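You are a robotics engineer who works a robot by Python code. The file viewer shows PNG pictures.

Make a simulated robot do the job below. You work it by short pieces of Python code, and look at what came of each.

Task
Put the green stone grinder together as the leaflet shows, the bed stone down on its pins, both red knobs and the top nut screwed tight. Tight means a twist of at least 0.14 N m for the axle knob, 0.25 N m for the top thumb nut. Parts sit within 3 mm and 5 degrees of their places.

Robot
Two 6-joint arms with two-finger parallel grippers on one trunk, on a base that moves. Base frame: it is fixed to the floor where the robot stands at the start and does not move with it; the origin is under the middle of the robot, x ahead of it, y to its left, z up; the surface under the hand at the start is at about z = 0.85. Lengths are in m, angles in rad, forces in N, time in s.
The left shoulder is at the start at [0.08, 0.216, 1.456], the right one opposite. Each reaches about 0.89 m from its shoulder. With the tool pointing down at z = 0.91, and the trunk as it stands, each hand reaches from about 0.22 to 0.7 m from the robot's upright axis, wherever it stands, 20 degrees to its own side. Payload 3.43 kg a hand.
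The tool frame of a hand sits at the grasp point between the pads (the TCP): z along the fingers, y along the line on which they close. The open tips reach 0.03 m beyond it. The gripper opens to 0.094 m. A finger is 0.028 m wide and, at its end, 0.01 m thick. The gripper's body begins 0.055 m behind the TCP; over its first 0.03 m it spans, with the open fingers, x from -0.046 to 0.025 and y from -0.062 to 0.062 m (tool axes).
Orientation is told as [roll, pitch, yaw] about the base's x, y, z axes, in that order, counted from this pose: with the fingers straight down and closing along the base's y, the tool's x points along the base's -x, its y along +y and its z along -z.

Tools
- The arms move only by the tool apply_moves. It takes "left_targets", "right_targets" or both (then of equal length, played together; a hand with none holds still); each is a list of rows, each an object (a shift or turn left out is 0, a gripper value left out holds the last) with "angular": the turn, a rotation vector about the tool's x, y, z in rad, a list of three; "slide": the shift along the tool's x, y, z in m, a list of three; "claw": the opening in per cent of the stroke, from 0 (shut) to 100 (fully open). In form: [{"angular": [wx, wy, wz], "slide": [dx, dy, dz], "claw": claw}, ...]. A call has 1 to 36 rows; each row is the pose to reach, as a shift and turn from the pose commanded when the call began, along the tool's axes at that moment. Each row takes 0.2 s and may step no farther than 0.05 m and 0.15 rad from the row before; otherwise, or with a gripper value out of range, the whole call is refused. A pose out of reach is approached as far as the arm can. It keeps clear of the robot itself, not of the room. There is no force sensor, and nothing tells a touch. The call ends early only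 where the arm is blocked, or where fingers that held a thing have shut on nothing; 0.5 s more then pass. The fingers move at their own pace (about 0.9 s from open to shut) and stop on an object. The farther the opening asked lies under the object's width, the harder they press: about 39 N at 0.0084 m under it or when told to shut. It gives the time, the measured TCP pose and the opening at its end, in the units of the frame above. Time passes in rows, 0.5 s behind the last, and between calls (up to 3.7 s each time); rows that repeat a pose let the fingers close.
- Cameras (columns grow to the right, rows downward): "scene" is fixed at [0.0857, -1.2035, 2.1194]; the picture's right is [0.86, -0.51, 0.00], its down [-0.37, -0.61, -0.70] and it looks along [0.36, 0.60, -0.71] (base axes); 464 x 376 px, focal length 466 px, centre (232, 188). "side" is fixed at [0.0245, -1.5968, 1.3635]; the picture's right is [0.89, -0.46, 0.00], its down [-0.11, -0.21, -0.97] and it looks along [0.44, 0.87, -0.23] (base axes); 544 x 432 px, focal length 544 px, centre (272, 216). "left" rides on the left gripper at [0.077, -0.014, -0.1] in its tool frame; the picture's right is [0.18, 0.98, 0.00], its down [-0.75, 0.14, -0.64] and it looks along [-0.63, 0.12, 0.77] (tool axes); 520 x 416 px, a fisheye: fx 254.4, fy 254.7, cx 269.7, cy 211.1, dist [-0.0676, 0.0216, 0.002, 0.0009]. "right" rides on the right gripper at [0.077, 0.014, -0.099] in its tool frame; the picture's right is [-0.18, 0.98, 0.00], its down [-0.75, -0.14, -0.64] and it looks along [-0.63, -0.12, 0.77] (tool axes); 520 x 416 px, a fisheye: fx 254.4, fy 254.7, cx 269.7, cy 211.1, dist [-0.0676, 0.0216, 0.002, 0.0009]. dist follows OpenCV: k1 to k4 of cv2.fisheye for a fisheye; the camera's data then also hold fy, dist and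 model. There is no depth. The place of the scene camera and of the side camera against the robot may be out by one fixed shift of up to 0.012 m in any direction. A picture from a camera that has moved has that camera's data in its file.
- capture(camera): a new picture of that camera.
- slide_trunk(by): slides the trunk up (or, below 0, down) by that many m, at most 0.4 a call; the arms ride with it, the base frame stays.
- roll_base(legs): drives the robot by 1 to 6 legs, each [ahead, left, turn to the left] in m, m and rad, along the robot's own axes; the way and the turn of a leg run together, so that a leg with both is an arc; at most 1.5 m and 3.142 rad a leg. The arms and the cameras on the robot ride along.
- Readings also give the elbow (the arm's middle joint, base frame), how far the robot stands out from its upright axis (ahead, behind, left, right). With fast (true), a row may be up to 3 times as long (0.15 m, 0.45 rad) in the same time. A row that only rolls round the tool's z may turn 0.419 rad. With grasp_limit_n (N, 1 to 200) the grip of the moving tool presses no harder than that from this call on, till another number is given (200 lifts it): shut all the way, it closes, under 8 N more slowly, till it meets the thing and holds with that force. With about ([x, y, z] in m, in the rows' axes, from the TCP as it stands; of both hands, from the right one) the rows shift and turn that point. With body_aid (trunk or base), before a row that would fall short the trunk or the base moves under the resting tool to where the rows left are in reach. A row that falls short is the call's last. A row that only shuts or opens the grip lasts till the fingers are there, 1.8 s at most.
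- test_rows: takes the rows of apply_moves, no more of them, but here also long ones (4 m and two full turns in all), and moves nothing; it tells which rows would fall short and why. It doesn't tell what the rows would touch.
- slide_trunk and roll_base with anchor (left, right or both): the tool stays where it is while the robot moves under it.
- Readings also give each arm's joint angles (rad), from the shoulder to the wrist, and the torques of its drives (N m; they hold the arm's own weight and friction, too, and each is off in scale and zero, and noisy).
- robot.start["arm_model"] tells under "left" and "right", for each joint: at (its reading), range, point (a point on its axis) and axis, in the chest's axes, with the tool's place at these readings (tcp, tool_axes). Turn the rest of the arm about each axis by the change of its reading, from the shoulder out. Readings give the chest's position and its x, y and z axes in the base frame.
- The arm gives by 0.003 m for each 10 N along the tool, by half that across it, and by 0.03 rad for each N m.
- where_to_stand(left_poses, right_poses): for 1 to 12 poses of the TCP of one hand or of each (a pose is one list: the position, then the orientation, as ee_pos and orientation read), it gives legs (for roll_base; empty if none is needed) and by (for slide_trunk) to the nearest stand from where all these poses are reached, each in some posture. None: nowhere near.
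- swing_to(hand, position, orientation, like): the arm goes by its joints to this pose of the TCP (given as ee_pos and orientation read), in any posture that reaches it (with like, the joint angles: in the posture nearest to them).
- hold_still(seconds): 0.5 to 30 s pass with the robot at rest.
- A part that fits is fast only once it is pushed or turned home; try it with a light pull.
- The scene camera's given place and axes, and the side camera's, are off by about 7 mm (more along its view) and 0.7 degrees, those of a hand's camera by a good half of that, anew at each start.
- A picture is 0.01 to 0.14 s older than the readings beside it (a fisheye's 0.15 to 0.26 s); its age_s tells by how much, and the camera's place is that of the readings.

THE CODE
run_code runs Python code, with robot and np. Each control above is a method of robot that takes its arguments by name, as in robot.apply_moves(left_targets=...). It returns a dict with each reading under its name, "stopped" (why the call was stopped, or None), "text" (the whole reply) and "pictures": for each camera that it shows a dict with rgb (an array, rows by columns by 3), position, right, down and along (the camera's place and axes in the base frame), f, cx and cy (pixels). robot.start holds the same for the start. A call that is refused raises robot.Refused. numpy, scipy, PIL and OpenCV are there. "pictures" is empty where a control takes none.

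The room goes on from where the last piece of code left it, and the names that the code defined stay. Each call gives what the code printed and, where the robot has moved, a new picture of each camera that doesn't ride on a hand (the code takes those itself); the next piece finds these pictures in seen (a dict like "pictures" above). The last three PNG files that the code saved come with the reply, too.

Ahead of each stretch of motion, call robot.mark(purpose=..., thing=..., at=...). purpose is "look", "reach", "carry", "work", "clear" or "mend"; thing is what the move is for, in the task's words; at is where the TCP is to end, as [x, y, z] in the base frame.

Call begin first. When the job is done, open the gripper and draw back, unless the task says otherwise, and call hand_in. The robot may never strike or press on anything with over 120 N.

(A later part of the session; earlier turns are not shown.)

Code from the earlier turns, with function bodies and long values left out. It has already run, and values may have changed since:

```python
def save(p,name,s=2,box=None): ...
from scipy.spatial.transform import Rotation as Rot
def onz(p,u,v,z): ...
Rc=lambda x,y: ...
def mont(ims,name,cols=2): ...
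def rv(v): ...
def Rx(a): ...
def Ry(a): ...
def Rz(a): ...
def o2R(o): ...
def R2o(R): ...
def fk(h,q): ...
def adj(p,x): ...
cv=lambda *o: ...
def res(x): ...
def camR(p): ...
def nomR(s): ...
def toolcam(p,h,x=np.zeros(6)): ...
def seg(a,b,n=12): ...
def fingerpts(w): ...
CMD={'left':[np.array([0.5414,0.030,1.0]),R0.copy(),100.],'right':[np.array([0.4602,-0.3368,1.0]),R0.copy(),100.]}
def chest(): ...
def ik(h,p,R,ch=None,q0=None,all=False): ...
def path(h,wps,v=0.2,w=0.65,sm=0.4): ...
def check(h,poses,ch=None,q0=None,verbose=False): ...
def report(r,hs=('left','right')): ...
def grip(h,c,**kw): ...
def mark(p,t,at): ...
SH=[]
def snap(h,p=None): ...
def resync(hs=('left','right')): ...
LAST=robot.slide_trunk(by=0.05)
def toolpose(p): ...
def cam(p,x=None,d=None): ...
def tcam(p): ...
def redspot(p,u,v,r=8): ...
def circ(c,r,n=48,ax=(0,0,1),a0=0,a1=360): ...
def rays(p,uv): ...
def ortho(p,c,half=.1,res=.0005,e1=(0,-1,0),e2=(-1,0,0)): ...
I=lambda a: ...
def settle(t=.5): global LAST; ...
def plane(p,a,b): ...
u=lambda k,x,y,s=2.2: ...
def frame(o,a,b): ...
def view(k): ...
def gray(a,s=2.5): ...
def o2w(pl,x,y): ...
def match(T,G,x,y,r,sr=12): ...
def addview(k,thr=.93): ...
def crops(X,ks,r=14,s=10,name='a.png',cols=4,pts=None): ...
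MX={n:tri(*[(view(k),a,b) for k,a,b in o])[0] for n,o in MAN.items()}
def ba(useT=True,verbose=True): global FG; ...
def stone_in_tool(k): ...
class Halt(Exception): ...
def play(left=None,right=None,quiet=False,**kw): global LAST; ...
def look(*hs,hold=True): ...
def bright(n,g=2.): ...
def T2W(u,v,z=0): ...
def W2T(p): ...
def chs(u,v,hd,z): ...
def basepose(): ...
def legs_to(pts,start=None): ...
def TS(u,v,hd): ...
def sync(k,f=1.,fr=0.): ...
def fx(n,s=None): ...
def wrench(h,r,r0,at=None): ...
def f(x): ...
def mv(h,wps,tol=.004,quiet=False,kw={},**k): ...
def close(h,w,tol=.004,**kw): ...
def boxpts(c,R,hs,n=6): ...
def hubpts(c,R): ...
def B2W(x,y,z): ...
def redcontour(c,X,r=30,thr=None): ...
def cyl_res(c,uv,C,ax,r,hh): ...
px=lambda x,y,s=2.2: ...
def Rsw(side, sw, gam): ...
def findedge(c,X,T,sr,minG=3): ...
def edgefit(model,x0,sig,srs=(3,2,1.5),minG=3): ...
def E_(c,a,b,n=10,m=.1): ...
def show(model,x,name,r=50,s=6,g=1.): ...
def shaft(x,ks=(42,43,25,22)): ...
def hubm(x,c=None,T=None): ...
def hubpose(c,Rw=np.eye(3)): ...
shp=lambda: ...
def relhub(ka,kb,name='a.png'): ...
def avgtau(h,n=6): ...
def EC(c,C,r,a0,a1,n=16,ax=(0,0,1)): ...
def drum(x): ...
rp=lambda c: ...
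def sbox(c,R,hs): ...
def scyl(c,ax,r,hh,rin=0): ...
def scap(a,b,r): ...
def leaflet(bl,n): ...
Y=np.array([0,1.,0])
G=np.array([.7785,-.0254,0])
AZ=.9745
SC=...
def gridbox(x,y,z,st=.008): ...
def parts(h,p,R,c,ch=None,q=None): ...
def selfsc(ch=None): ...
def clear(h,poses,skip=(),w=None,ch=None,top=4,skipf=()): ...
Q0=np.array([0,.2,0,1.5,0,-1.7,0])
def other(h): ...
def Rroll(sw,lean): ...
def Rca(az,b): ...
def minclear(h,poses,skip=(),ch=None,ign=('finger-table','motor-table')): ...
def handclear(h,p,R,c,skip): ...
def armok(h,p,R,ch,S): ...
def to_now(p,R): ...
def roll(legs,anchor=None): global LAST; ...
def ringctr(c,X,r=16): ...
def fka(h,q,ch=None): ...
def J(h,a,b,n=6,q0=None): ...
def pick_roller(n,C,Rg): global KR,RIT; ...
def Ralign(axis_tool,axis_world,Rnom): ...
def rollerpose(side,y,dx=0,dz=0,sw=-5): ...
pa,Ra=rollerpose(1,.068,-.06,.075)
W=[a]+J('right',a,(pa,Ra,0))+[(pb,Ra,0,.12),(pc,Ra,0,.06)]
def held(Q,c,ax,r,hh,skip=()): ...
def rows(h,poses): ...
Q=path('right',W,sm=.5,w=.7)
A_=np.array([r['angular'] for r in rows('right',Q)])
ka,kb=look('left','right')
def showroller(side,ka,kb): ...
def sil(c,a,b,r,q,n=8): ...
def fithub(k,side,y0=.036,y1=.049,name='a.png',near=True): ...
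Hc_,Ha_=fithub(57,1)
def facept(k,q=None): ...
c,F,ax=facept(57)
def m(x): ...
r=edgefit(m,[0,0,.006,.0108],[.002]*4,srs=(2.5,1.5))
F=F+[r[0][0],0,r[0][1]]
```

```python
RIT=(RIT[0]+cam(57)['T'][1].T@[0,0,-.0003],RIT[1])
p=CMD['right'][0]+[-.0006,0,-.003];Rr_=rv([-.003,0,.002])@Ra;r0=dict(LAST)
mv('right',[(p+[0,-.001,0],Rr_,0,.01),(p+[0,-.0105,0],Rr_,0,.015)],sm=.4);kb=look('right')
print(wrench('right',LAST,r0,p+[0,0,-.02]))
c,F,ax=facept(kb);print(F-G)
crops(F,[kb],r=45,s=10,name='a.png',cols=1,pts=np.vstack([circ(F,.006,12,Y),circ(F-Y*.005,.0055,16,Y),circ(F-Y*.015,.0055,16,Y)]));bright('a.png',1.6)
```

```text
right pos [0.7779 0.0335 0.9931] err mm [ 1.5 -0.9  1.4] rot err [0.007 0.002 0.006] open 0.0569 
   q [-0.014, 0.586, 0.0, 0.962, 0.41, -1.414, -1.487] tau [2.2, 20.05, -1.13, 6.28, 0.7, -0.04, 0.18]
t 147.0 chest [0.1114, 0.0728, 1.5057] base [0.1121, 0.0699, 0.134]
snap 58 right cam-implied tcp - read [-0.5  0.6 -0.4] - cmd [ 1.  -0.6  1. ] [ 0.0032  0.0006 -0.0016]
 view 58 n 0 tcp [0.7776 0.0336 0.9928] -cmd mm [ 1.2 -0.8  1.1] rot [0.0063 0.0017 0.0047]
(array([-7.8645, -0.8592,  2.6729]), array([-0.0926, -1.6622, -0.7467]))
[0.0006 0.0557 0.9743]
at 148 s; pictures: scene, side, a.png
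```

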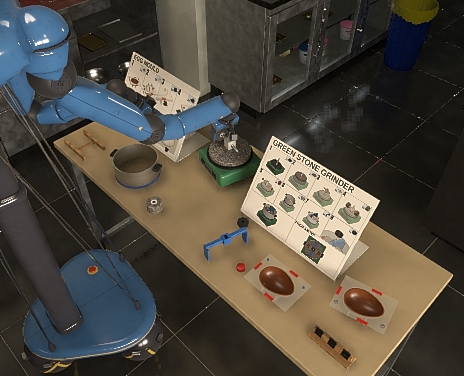

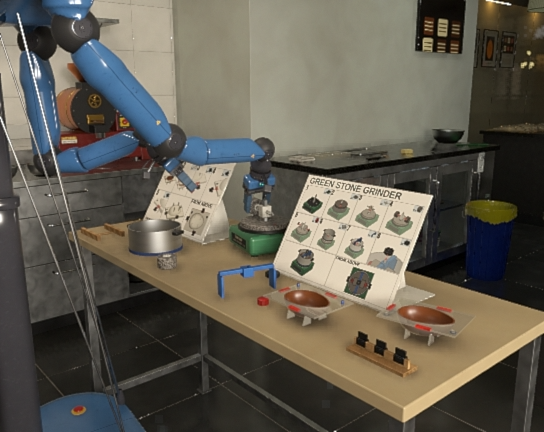

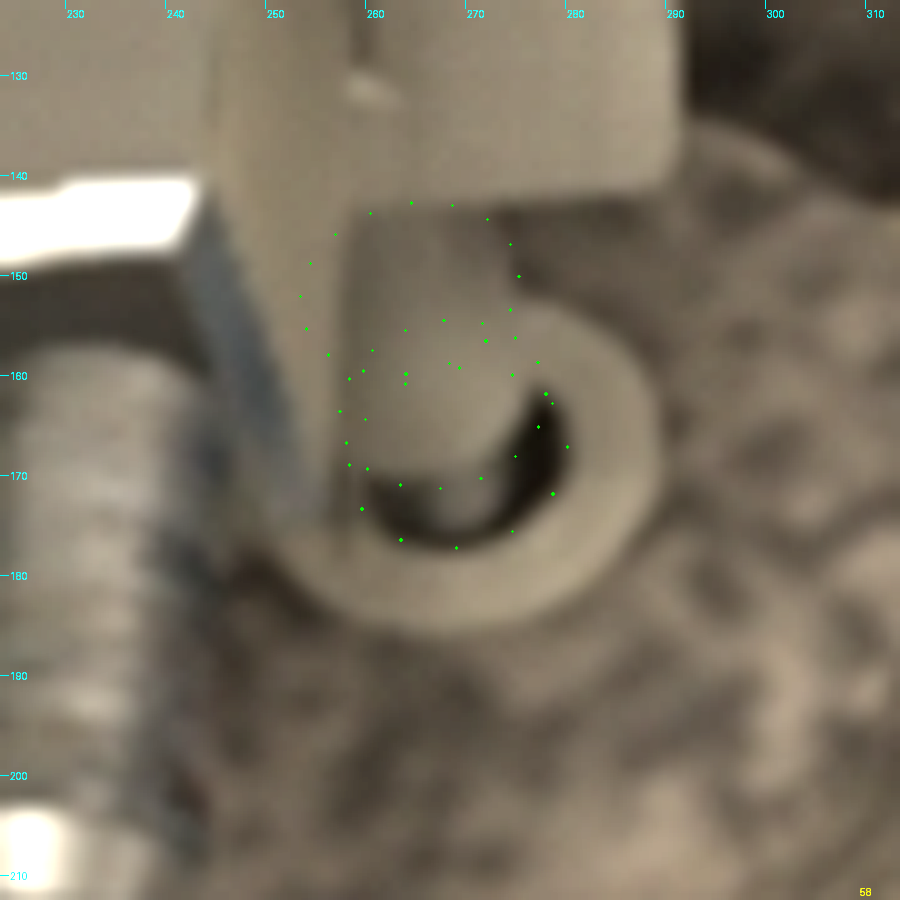

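```python
p=CMD['right'][0]+[.0004,0,-.0004];r0=dict(LAST)
r=mv('right',[(p+[0,-.011,0],Rr_,0,.012)],sm=.4,tol=.02);print(wrench('right',r,r0,p+[0,0,-.02]))
k=snap('right')['id'];c,F,ax=facept(k);print(F-G)
crops(F,[k],r=45,s=10,name='a.png',cols=1,pts=np.vstack([circ(F,.006,12,Y),circ(F,.0112,24,Y)]));bright('a.png',1.6)
```

```text
right pos [0.7766 0.0226 0.9917] err mm [-0.2 -0.8  0.4] rot err [0.008 0.002 0.004] open 0.0569 
   q [0.007, 0.581, 0.0, 0.97, 0.412, -1.424, -1.503] tau [1.45, 19.95, -0.82, 5.8, 0.74, 0.03, 0.09]
t 149.2 chest [0.1115, 0.0728, 1.5056] base [0.1121, 0.0699, 0.134]
(array([ 3.6749,  1.1322, -0.3965]), array([-0.204 ,  0.798 ,  0.2933]))
snap 59 right cam-implied tcp - read [ 1.8 -0.8  1. ] - cmd [ 1.6 -1.6  1.4] [-0.0011  0.0001  0.001 ]
[0.0005 0.0444 0.9737]
at 149 s; pictures: scene, side, a.png
```

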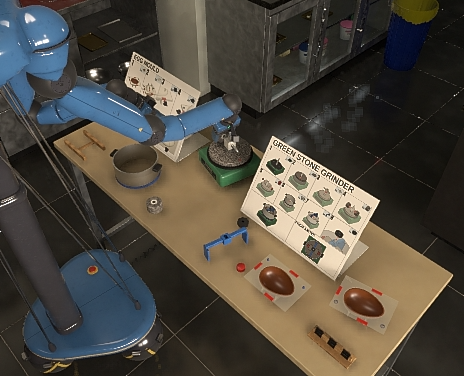

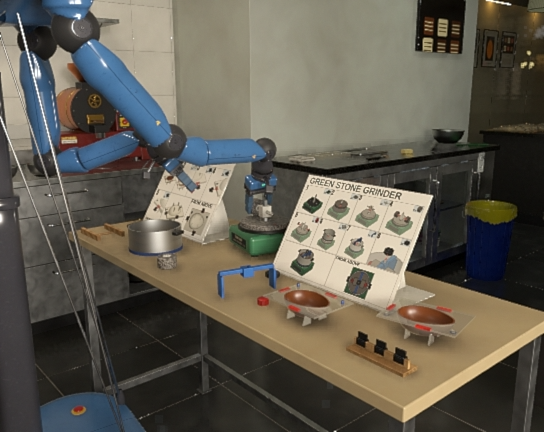

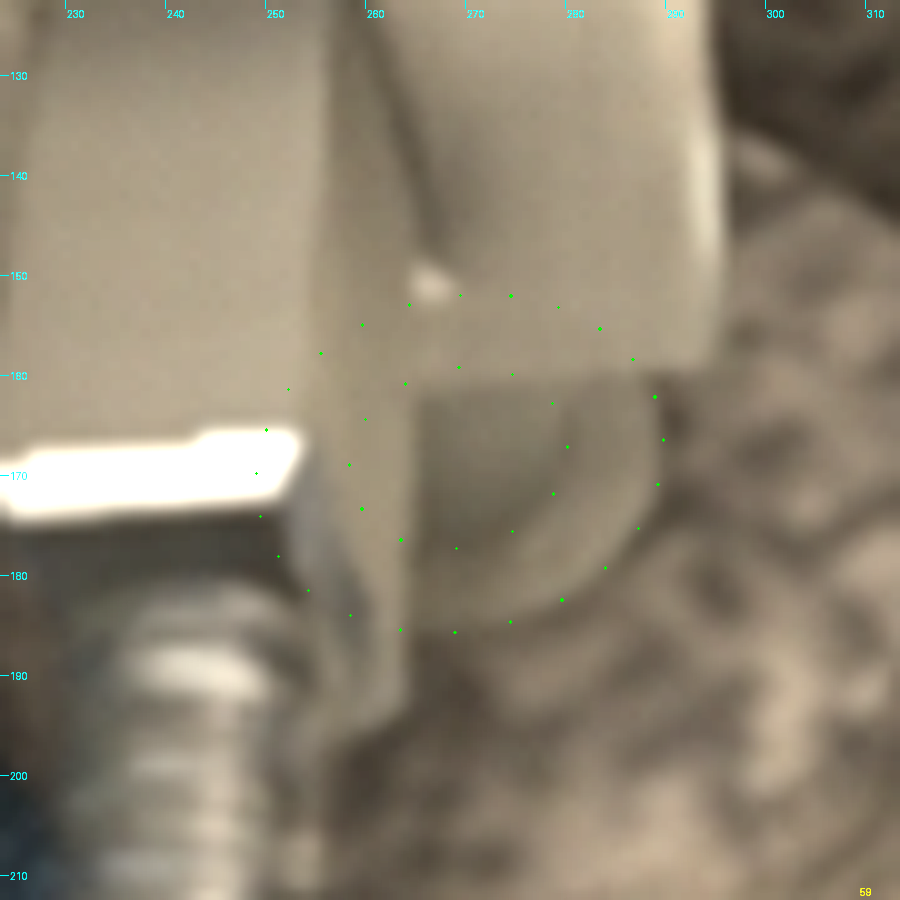

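```python
p=CMD['right'][0].copy();r0=dict(LAST);Rr_=rv([-.003,0,-.002])@Rr_
r=mv('right',[(p+[0,-.024,0],Rr_,0,.03),(p+[0,-.0305,0],Rr_,0,.012)],sm=.4,tol=.02);print(wrench('right',r,r0,CMD['right'][0]+[0,0,-.02]))
ka,kb=look('left','right');c,F,ax=facept(kb);print(F-G,ax)
showroller(1,ka,kb)
```

```text
right pos [ 0.7768 -0.0058  0.9921] err mm [-0.   1.3  0.8] rot err [ 0.004 -0.001  0.001] open 0.0569 
   q [0.059, 0.564, 0.0, 0.997, 0.414, -1.45, -1.545] tau [2.65, 19.61, -0.33, 6.18, 0.49, -0.04, 0.09]
t 151.3 chest [0.1115, 0.073, 1.5056] base [0.1121, 0.0699, 0.134]
(array([ 3.8648,  2.5171, -1.9508]), array([-0.1085,  0.7133,  0.2711]))
snap 60 left cam-implied tcp - read [-0.3 -1.1  1.6] - cmd [-0.9 -0.   0.9] [ 0.0008 -0.0038  0.0006]
snap 61 right cam-implied tcp - read [ 1.3 -0.8 -0.3] - cmd [1.3 0.5 0.5] [ 0.001  -0.0009 -0.0005]
 view 60 n 80 tcp [0.5744 0.1462 1.0604] -cmd mm [-0.2  0.4 -0.1] rot [ 0.0003 -0.0021  0.0062]
 view 61 n 0 tcp [ 0.7774 -0.0062  0.9919] -cmd mm [0.6 0.9 0.7] rot [ 0.0043 -0.0019  0.001 ]
[0.0005 0.0159 0.9735] [ 0.001  -1.      0.0017]
face [0.0005 0.0159 0.9735] axis [ 0.001  -1.      0.0017]
ring?
at 152 s; pictures: scene, side, a.png, b.png
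```

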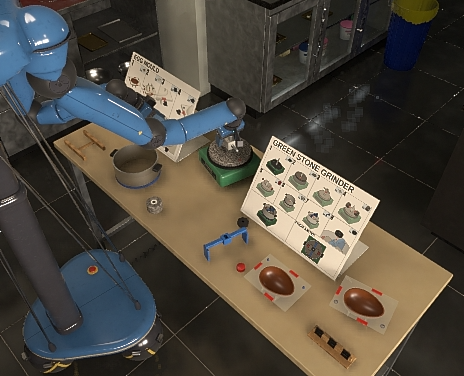

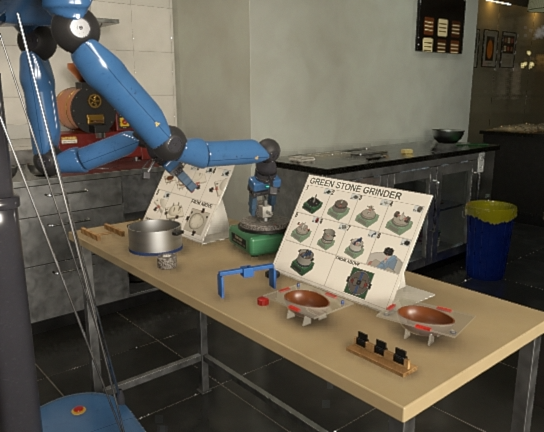

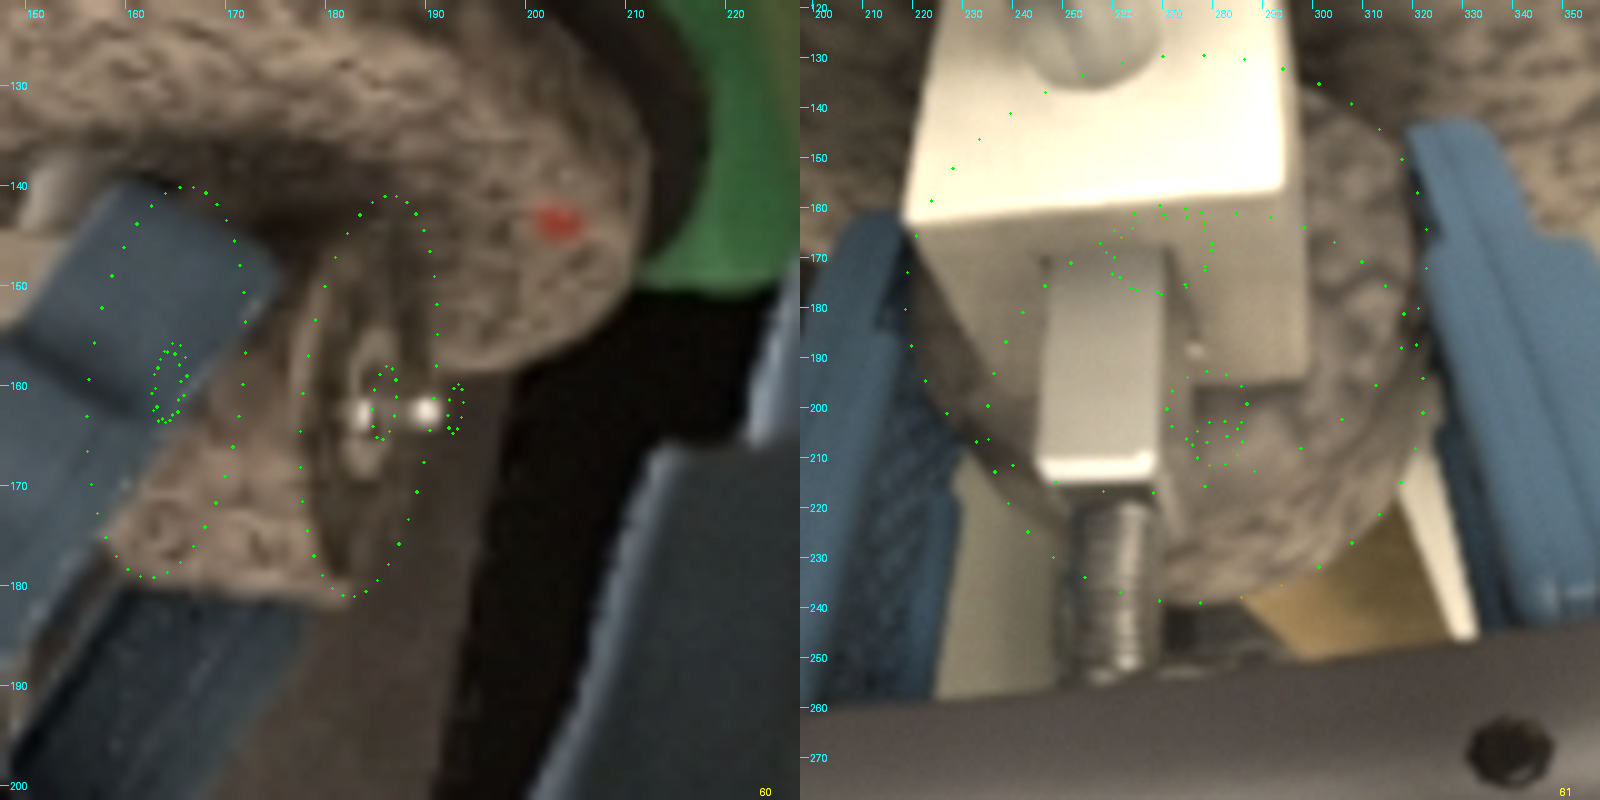

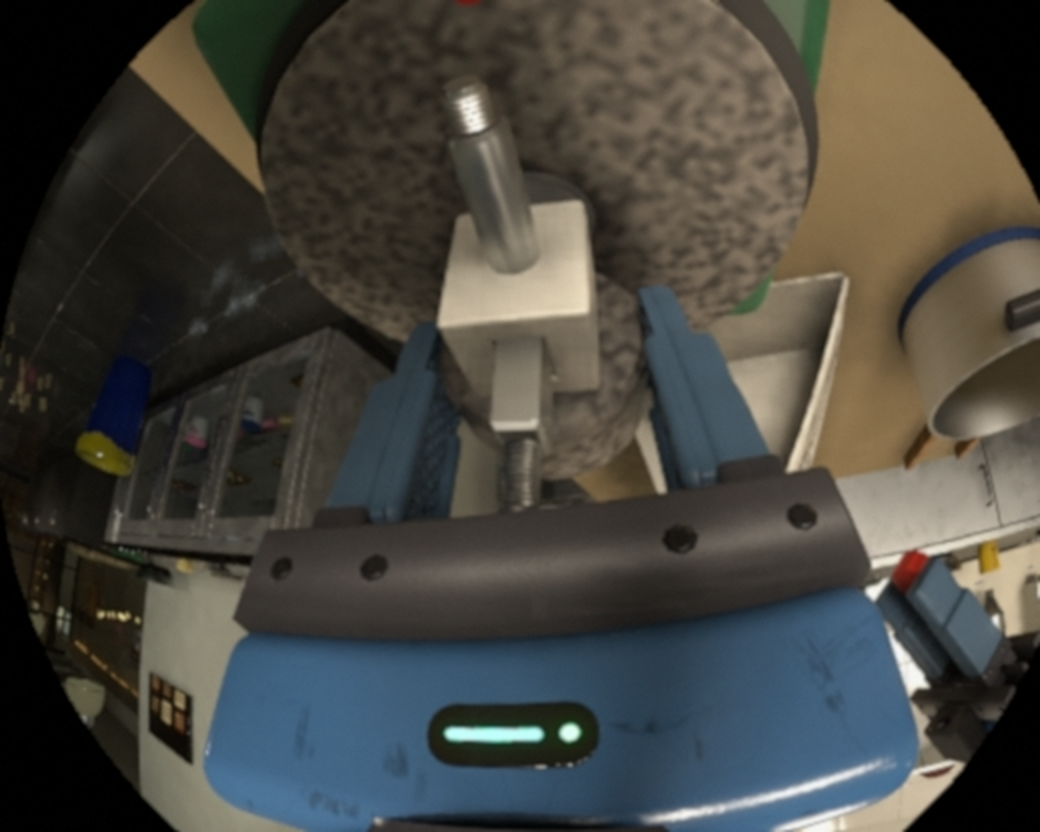

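```python
SC['rollerL']=scyl(G+[0,.0325,.974],Y,.029,.0167)
C2=MX['roller2'][:2]+[.0007,-.0003]
for az in(60,70,80,90,100):
    R=Rca(az,66);p=np.r_[C2,.872]-R[:,2]*.0205;pp=p-R[:,2]*.04+[0,0,.012]
    print(az,ik('right',p,R,None,Q0),round(ik('right',pp,R,None,Q0)[1],2),clear('right',[(p,R,85),(pp,R,90)],skip=('roller2','table')))
R2g=Rca(85,66);pg2=np.r_[C2,.872]-R2g[:,2]*.0205
p=CMD['right'][0]+[0,.0015,0];a=(p+[-.012,-.012,.075],CMD['right'][1],85)
W=[(p+[0,0,.02],None,80,.08),a]+J('right',a,(pg2-R2g[:,2]*.04+[0,0,.014],R2g,92),8)
W=W[:2]+[(w[0]+[0,0,d],w[1],w[2]) for w,d in zip(W[2:],(.01,.016,.02,.022,.022,.02,.012,0))]
Q=path('right',W,sm=.5,w=.7);print(check('right',Q),len(Q),clear('right',Q[3:],top=6))
```

```text
60 (array([ 0.9728, -0.355 ,  0.    ,  1.4075,  1.0549, -1.6148,  0.9733]), np.float64(0.3922931960845417)) 0.19 elbow-rodD -33@1, upper-rodD -18@1, fore-rodD 35@0, elbow-rodC 43@0
70 (array([ 0.9026, -0.2734,  0.    ,  1.3501,  1.0019, -1.7053,  0.9468]), np.float64(0.30181039005005283)) 0.13 elbow-rodD -3@1, upper-rodD 5@1, elbow-rodC 53@0, fore-rodD 65@0
80 (array([ 0.8275, -0.192 ,  0.    ,  1.2834,  0.9488, -1.7863,  0.9091]), np.float64(0.2208385184584103)) 0.07 elbow-rodD 27@0, upper-rodD 30@0, elbow-rodC 72@0, ball-scraper 78@0
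90 (array([ 0.7495, -0.1113,  0.    ,  1.2084,  0.8922, -1.8579,  0.86  ]), np.float64(0.14923837438926646)) 0.01 upper-rodD 53@0, ball-scraper 53@1, elbow-rodD 55@0, cyl-scraper 70@1
100 (array([ 0.6696, -0.0319,  0.    ,  1.1257,  0.8299, -1.9196,  0.7997]), np.float64(0.08753707175467551)) -0.04 ball-scraper 42@1, cyl-scraper 62@1, fore-scraper 74@1, upper-rodD 75@0
(np.float64(0.033), np.float64(0.1), array([ 0.9038, -0.1424,  0.    ,  1.3485,  0.8813, -1.9743,  0.9086])) 31 finger-rollerL 0@0, finger-stud 5@4, finger-shaft 9@4, finger-hub 13@0, finger-roller2 21@24, finger-axle 21@6
at 152 s; pictures: none, as the robot has not moved
```

```python
mark('clear','roller stone',p+[0,-.01,.088])
play(right=[(p,CMD['right'][1],80)],quiet=True)
a=(p+[-.002,-.01,.088],CMD['right'][1],88)
W=[a]+J('right',a,(pg2-R2g[:,2]*.04+[0,0,.014],R2g,92),8)
W=W[:1]+[(w[0]+[0,0,d],w[1],w[2]) for w,d in zip(W[1:],(.012,.016,.018,.018,.018,.016,.01,0))]
Q=path('right',W,sm=.5,w=.7);print(LAST['right_opening'],check('right',Q),len(Q),clear('right',Q,top=6))
assert LAST['right_opening']>.062
mark('reach','roller stone',pg2)
mv('right',W,sm=.5,w=.7);ka,kb=look('left','right');save(SH[kb],'a.png',2)
q=ringctr(cam(kb),MX['roller2'],22);X2=onz(cam(kb),*q,.8835);print(q,X2)
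crops(G+[0,0,AZ],[ka],r=55,s=9,name='b.png',cols=1)
```

```text
0.0752 (np.float64(0.034), np.float64(0.1), array([ 0.9025, -0.1421,  0.    ,  1.3481,  0.8817, -1.9735,  0.9093])) 29 finger-rollerL 9@0, finger-stud 14@5, finger-stone 18@0, finger-shaft 19@5, body-stud 20@0, finger-roller2 20@25
right pos [ 0.4281 -0.13    0.9113] err mm [-0.5  0.1  0.7] rot err [0.008 0.001 0.001] open 0.0863 
   q [0.901, -0.145, 0.0, 1.353, 0.887, -1.979, 0.913] tau [0.98, 5.33, -0.92, 3.85, 0.78, -0.93, 0.22]
t 159.0 chest [0.111, 0.0728, 1.5057] base [0.1121, 0.0699, 0.134]
snap 62 left cam-implied tcp - read [-0.3 -1.1  1.6] - cmd [-1.2 -0.4  1.2] [ 0.0003 -0.004  -0.0001]
snap 63 right cam-implied tcp - read [1.  0.5 1.6] - cmd [0.9 0.6 1.8] [-0.0031 -0.0001  0.    ]
 view 62 n 82 tcp [0.574  0.1458 1.0606] -cmd mm [-0.6  0.   0.1] rot [ 0.0005 -0.0024  0.0062]
 view 63 n 0 tcp [ 0.429  -0.1298  0.9116] -cmd mm [0.4 0.4 1. ] rot [ 0.0045 -0.0002  0.004 ]
[272.2574 152.4494] [ 0.4331 -0.0746  0.8835]
at 159 s; pictures: scene, side, a.png, b.png
```

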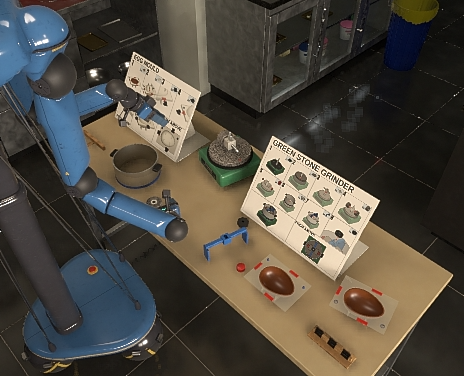

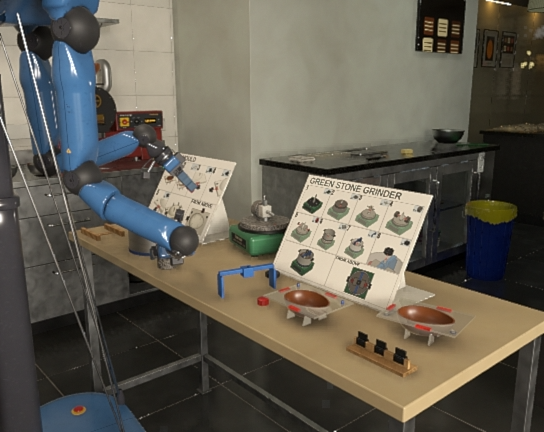

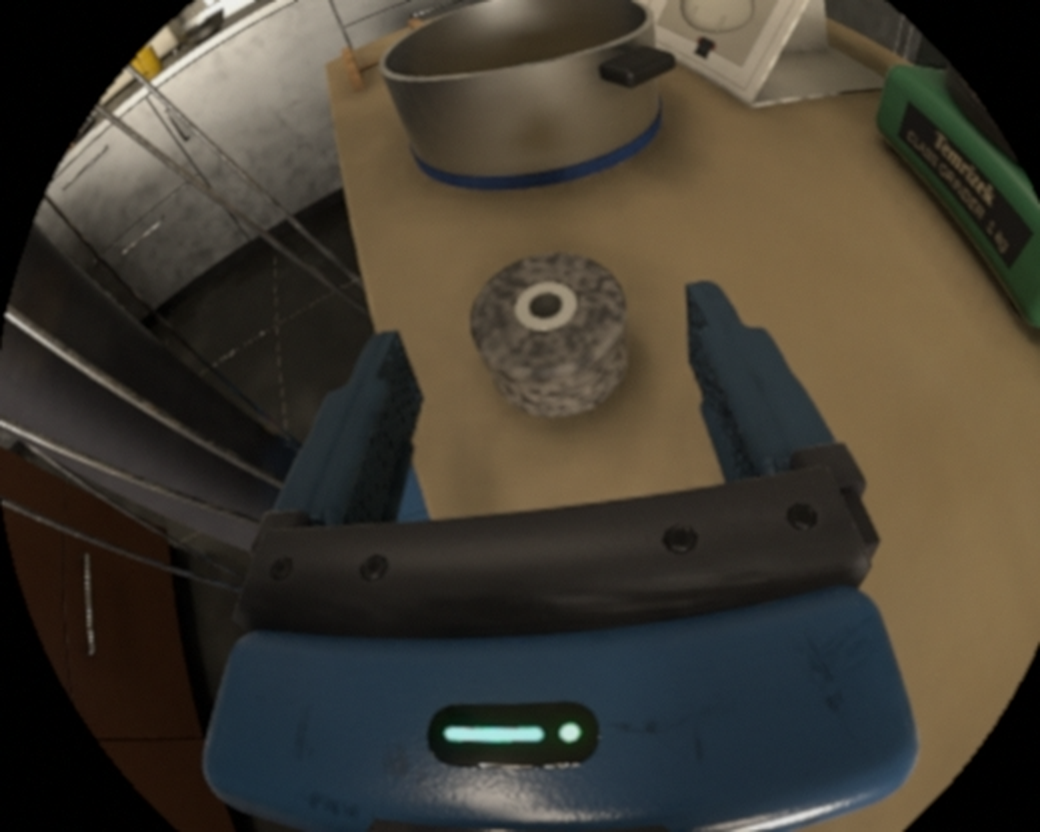

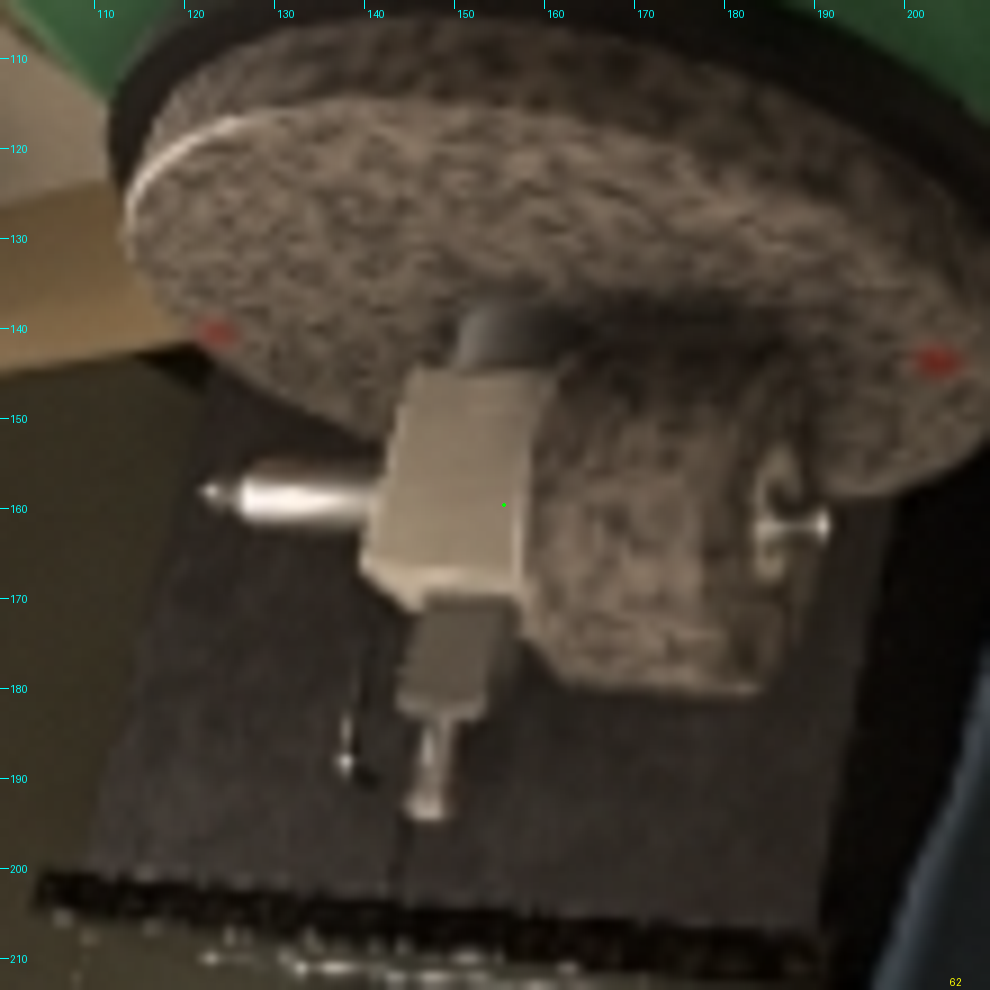

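```python
sync(63,.6,.5)
pick_roller('roller2',X2,R2g)
AZ=.974
p=CMD['right'][0];pa,Ra=rollerpose(-1,.072,-.06,.06,-8);pb,_=rollerpose(-1,.070,0,.03,-8);pc,_=rollerpose(-1,.066,0,.0012,-8)
a=(p+[.012,.005,.05],Rca(82,58),0)
W=[a]+J('right',a,(pa,Ra,0))+[(pb,Ra,0,.12),(pc,Ra,0,.06)]
Q=path('right',W,sm=.5,w=.7);print(check('right',Q),len(Q),clear('right',Q[2:],w=.058,top=6));print(held(Q[2:],RIT[0]-RIT[1]*.0167,RIT[1],.029,.0167))
ps=[(*rollerpose(-1,y,0,0,-8),0) for y in np.linspace(.066,.015,6)];print(check('right',ps),clear('right',ps,w=.058))
```

```text
right pos [ 0.4308 -0.0931  0.8794] err mm [-0.7  0.2 -0.9] rot err [-0.001 -0.001 -0.002] open 0.0802 
   q [0.785, -0.155, 0.0, 1.251, 0.923, -1.822, 0.888] tau [1.31, 3.6, -1.09, 3.34, 0.91, -0.77, 0.13]
t 160.9 chest [0.1111, 0.0727, 1.5057] base [0.1121, 0.0699, 0.134]
snap 64 right cam-implied tcp - read [ 2.  -0.2  1.5] - cmd [ 1.4 -0.   0.6] [ 0.0019 -0.0003  0.0017]
roller now [ 0.4334 -0.0746  0.8835]
right pos [ 0.4307 -0.093   0.8796] err mm [-0.8  0.3 -0.7] rot err [ 0.    -0.    -0.003] open 0.0573 
   q [0.785, -0.155, 0.0, 1.251, 0.923, -1.822, 0.89] tau [1.14, 4.39, -0.77, 3.06, 0.81, -0.72, 0.17]
t 162.2 chest [0.1108, 0.0713, 1.5055] base [0.1121, 0.0699, 0.134]
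snap 65 right cam-implied tcp - read [ 2.  -0.3  1.5] - cmd [1.3 0.  0.8] [0.0013 0.     0.0027]
[ 0.4334 -0.0745  0.8835] (array([0.0105, 0.    , 0.0159]), array([ 0.9138, -0.0001, -0.4061])) [269.1234 168.0868]
(np.float64(0.19), np.float64(0.14), array([-0.0882,  0.5729,  0.    ,  0.9823, -0.4385, -1.5224,  1.8377])) 21 finger-stone 11@18, elbow-rodD 17@0, upper-rodD 21@0, body-stud 22@18, finger-base 22@8, finger-axle 23@16
stone 2@18, axle 6@16, table 11@4, plate 18@18, base 26@18
(np.float64(0.185), np.float64(1.36), array([-0.1774,  0.6296,  0.    ,  0.8795, -0.4401, -1.5187,  1.9381])) body-stud 4@2, finger-stone 10@0, finger-hub 11@5, finger-rollerL 18@5
at 162 s; pictures: scene, side
```

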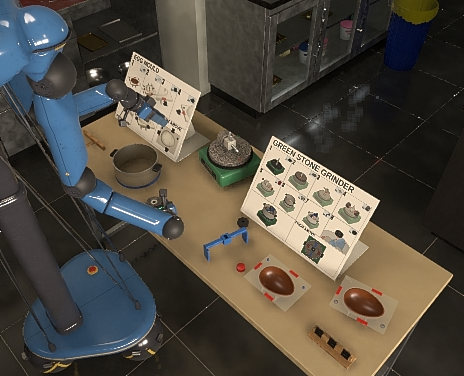

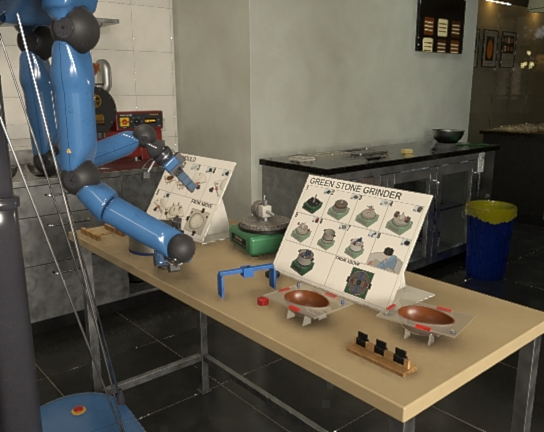

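```python
W=W[:1]+[(w[0]+[0,0,d],w[1],w[2]) for w,d in zip(W[1:7],(.025,.035,.035,.028,.015,0))]+[W[7],(rollerpose(-1,.066,0,.002,-8)[0],Ra,0,.06)]
Q=path('right',W,sm=.5,w=.7);print(check('right',Q),len(Q),clear('right',Q[2:],w=.058,top=6));print(held(Q[2:],RIT[0]-RIT[1]*.0167,RIT[1],.029,.0167))
mark('carry','roller stone',rollerpose(-1,.016,0,0,-8)[0])
mv('right',W,sm=.5,w=.7);ka,kb=look('left','right')
def showroller(side,ka,kb):
    t,R=cam(kb)['T'];F=t+R@RIT[0];ax=R@RIT[1];print('face',F-G,'axis',ax)
    A=G+[0,0,AZ];pts=np.vstack([circ(F,.006,12,ax),circ(F,.029,36,ax),circ(A+side*Y*.0605,.0035,10,Y),circ(A+side*Y*.05,.0055,12,Y),circ(A+side*Y*.035,.0055,12,Y)])
    mont(crops(A+side*Y*.055,[ka],r=40,s=10,name=None,pts=pts)+crops(A+side*Y*.055,[kb],r=50,s=8,name=None,pts=pts),'a.png');bright('a.png',1.4);save(SH[kb],'b.png',2)
showroller(-1,ka,kb)
```

```text
(np.float64(0.105), np.float64(0.14), array([-0.0882,  0.5725,  0.    ,  0.9856, -0.4385, -1.525 ,  1.8365])) 21 finger-stone 12@18, elbow-rodD 15@0, upper-rodD 19@0, body-stud 22@18, finger-axle 23@16, body-shaft 27@18
stone 3@18, axle 6@16, plate 19@18, base 27@18, table 37@0
right pos [ 0.7757 -0.0956  0.9947] err mm [-0.2 -1.1  0.1] rot err [ 0.003 -0.003 -0.001] open 0.0573 
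   q [-0.086, 0.567, 0.0, 0.997, -0.436, -1.527, 1.834] tau [1.45, 19.33, -0.67, 5.92, -0.63, -0.08, 0.1]
t 166.7 chest [0.1124, 0.0728, 1.5049] base [0.1121, 0.0699, 0.134]
snap 66 left cam-implied tcp - read [-0.3 -1.1  1.6] - cmd [-0.9 -0.4  1. ] [ 0.0003 -0.0037 -0.0001]
snap 67 right cam-implied tcp - read [2.7 0.7 0.4] - cmd [ 2.5 -0.4  0.4] [0.0001 0.0005 0.0022]
 view 66 n 81 tcp [0.5743 0.1458 1.0604] -cmd mm [-0.3  0.  -0. ] rot [ 0.0005 -0.0021  0.0061]
 view 67 n 0 tcp [ 0.7771 -0.0953  0.9947] -cmd mm [ 1.2 -0.8  0.2] rot [ 0.0038 -0.0013  0.0003]
face [ 0.0012 -0.0667  0.9762] axis [-0.0003  1.      0.0038]
at 167 s; pictures: scene, side, a.png, b.png
```

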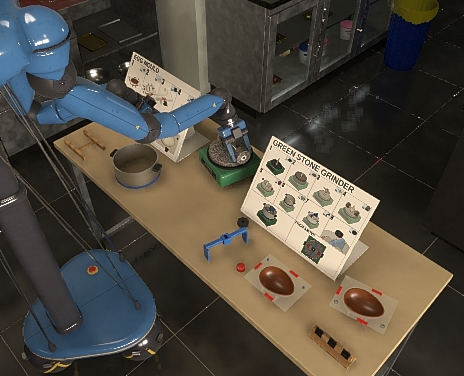

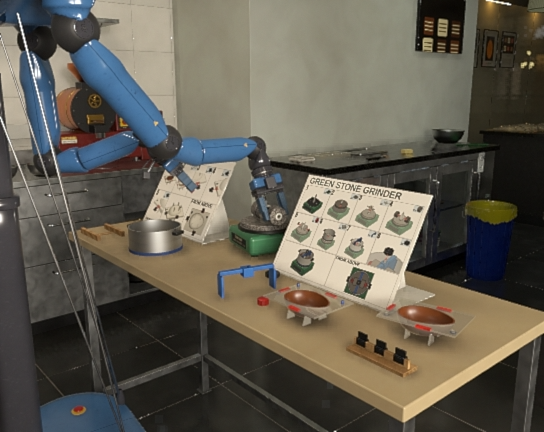

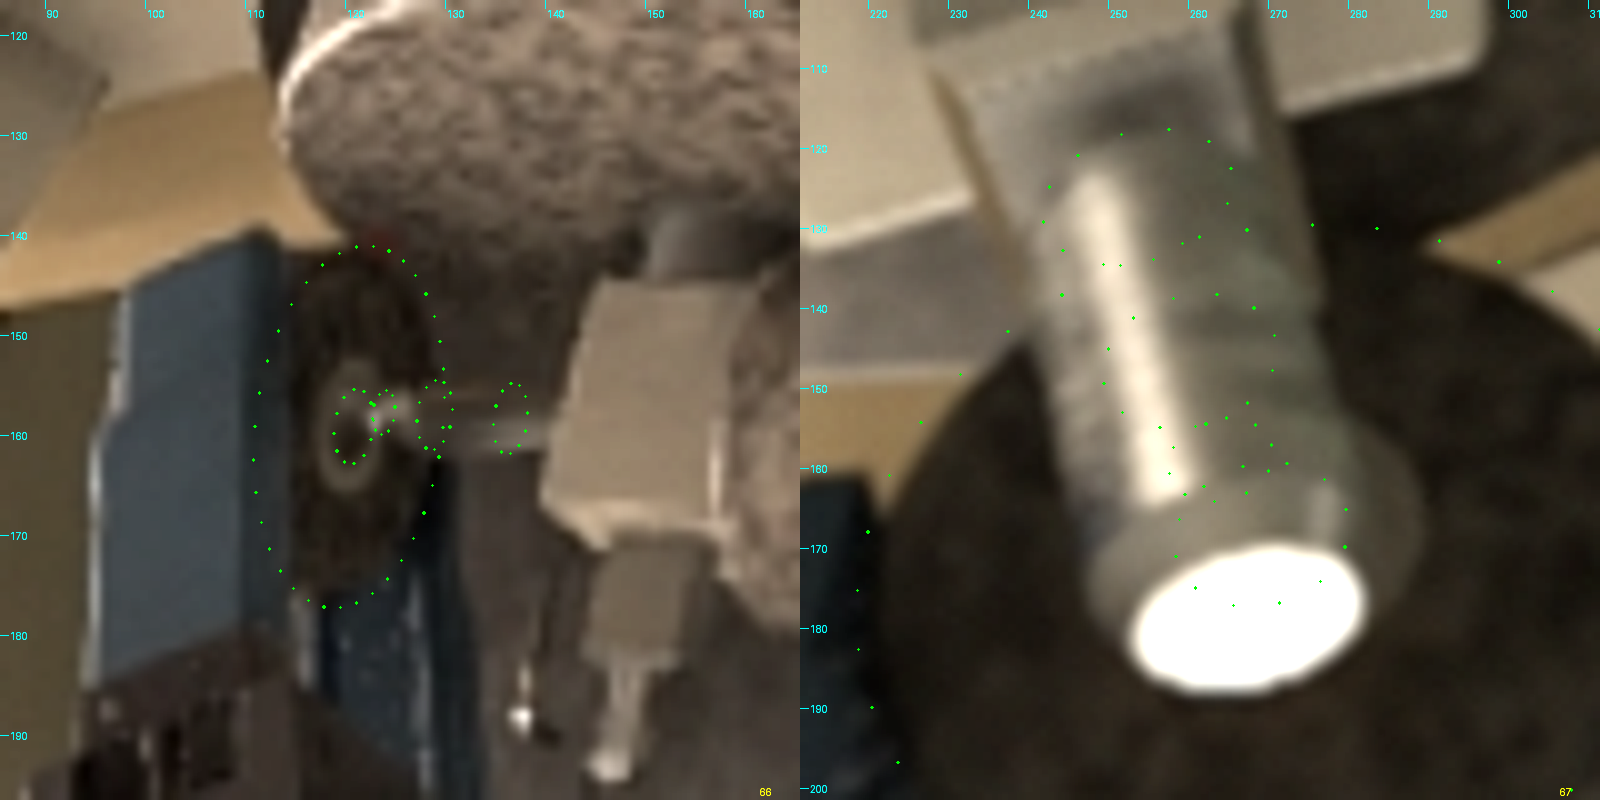

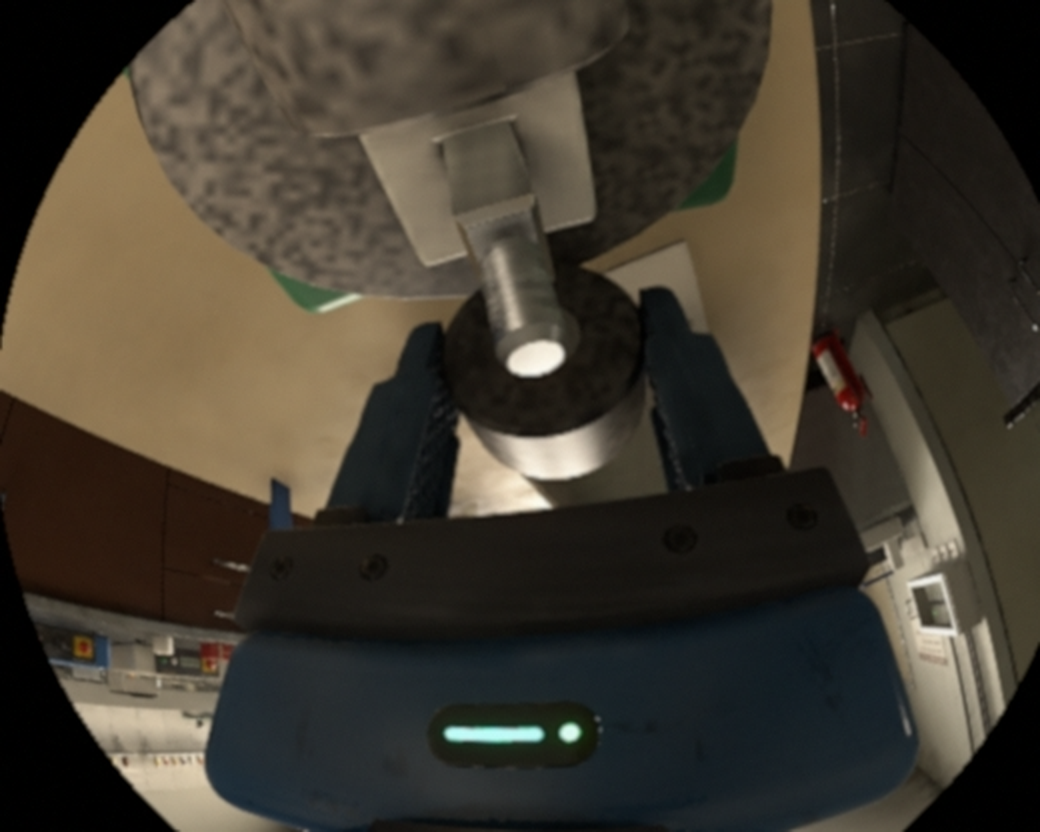

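```python
c=cam(kb)
def m(x):
    o=G+[x[0],x[1],AZ];R=rv([0,0,x[2]]);h=x[3];Pt=lambda a,b,z:o+R@[a,b,z];zt=.0175
    return [E_(c,Pt(-h,-h,zt),Pt(-h,.005,zt)),E_(c,Pt(h,-h,zt),Pt(h,.005,zt)),E_(c,Pt(h,-h,zt),Pt(.008,-h,zt),5),E_(c,Pt(-h,-h,zt),Pt(-.009,-h,zt),5)]
r=edgefit(m,[.001,0,0,.0155],[.002,.002,.02,.001],srs=(6,3,1.5));print(r);show(m,r[0],'a.png',80,5,1.4);x=r[0]
print('axle x at shoulder',x[0]+.05*x[2],'face',facept(kb)[1]-G)
```

```text
(array([ 0.0016, -0.0002, -0.0011,  0.016 ]), array([0.    , 0.0001, 0.0051, 0.    ]), 0.2, [10, 10, 5, 5])
axle x at shoulder 0.001494286121763954 face [ 0.0012 -0.0667  0.9762]
at 167 s; pictures: a.png
```

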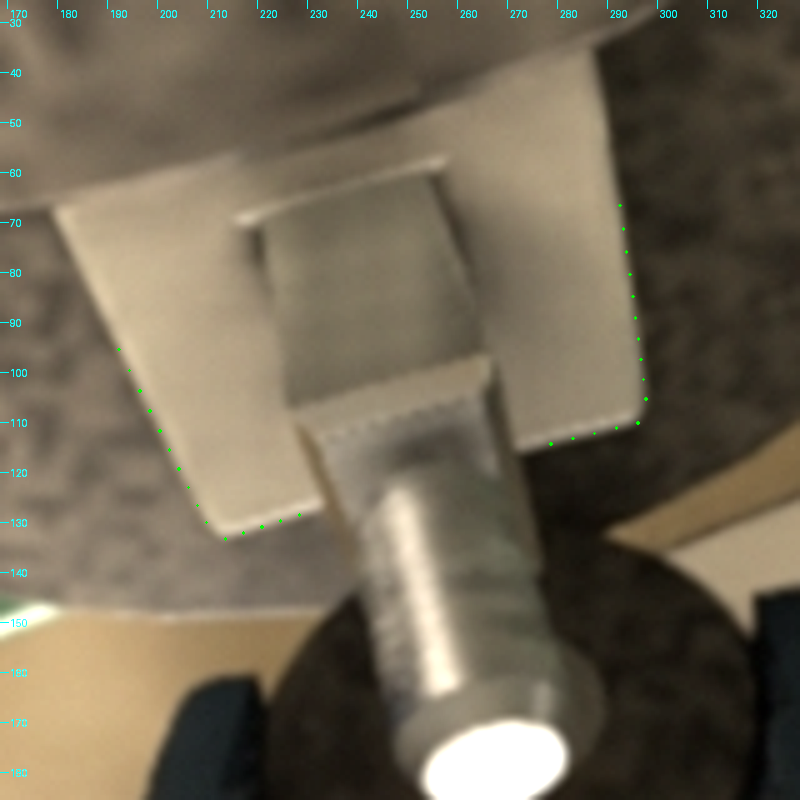

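```python
p=CMD['right'][0]+[.0003,0,-.0023];Rr_=rv([-.003,.001,0])@Ra;r0=dict(LAST)
r=mv('right',[(p+[0,.001,0],Rr_,0,.01),(p+[0,.012,0],Rr_,0,.018),(p+[0,.023,0],Rr_,0,.012)],sm=.4,tol=.02);print(wrench('right',r,r0,CMD['right'][0]+[0,0,-.02]))
ka,kb=look('left','right',hold=False);showroller(-1,ka,kb)
```

```text
right pos [ 0.7771 -0.0731  0.9926] err mm [ 0.9 -1.6  0.3] rot err [ 0.001  0.003 -0.002] open 0.0573 
   q [-0.127, 0.597, 0.0, 0.942, -0.442, -1.527, 1.88] tau [1.33, 20.38, -0.7, 5.48, -0.73, -0.2, 0.16]
t 169.8 chest [0.1123, 0.0727, 1.5048] base [0.1121, 0.0699, 0.134]
(array([-0.0693, -0.2298,  0.2358]), array([ 0.1293, -0.1591,  0.0437]))
snap 68 left cam-implied tcp - read [-0.3 -1.1  1.6] - cmd [-0.8 -0.4  0.9] [ 0.0004 -0.0036 -0.0002]
snap 69 right cam-implied tcp - read [2.4 0.  2.3] - cmd [ 3.3 -1.6  2.7] [-0.0013 -0.0008  0.0016]
 view 68 n 81 tcp [0.5743 0.1458 1.0604] -cmd mm [-0.3  0.1 -0.1] rot [ 0.0005 -0.0021  0.0061]
 view 69 n 0 tcp [ 0.7783 -0.0731  0.9938] -cmd mm [ 2.1 -1.6  1.5] rot [ 0.0004  0.0029 -0.0014]
face [ 0.0024 -0.0446  0.9752] axis [ 0.0014  1.     -0.0026]
at 170 s; pictures: scene, side, a.png, b.png
```

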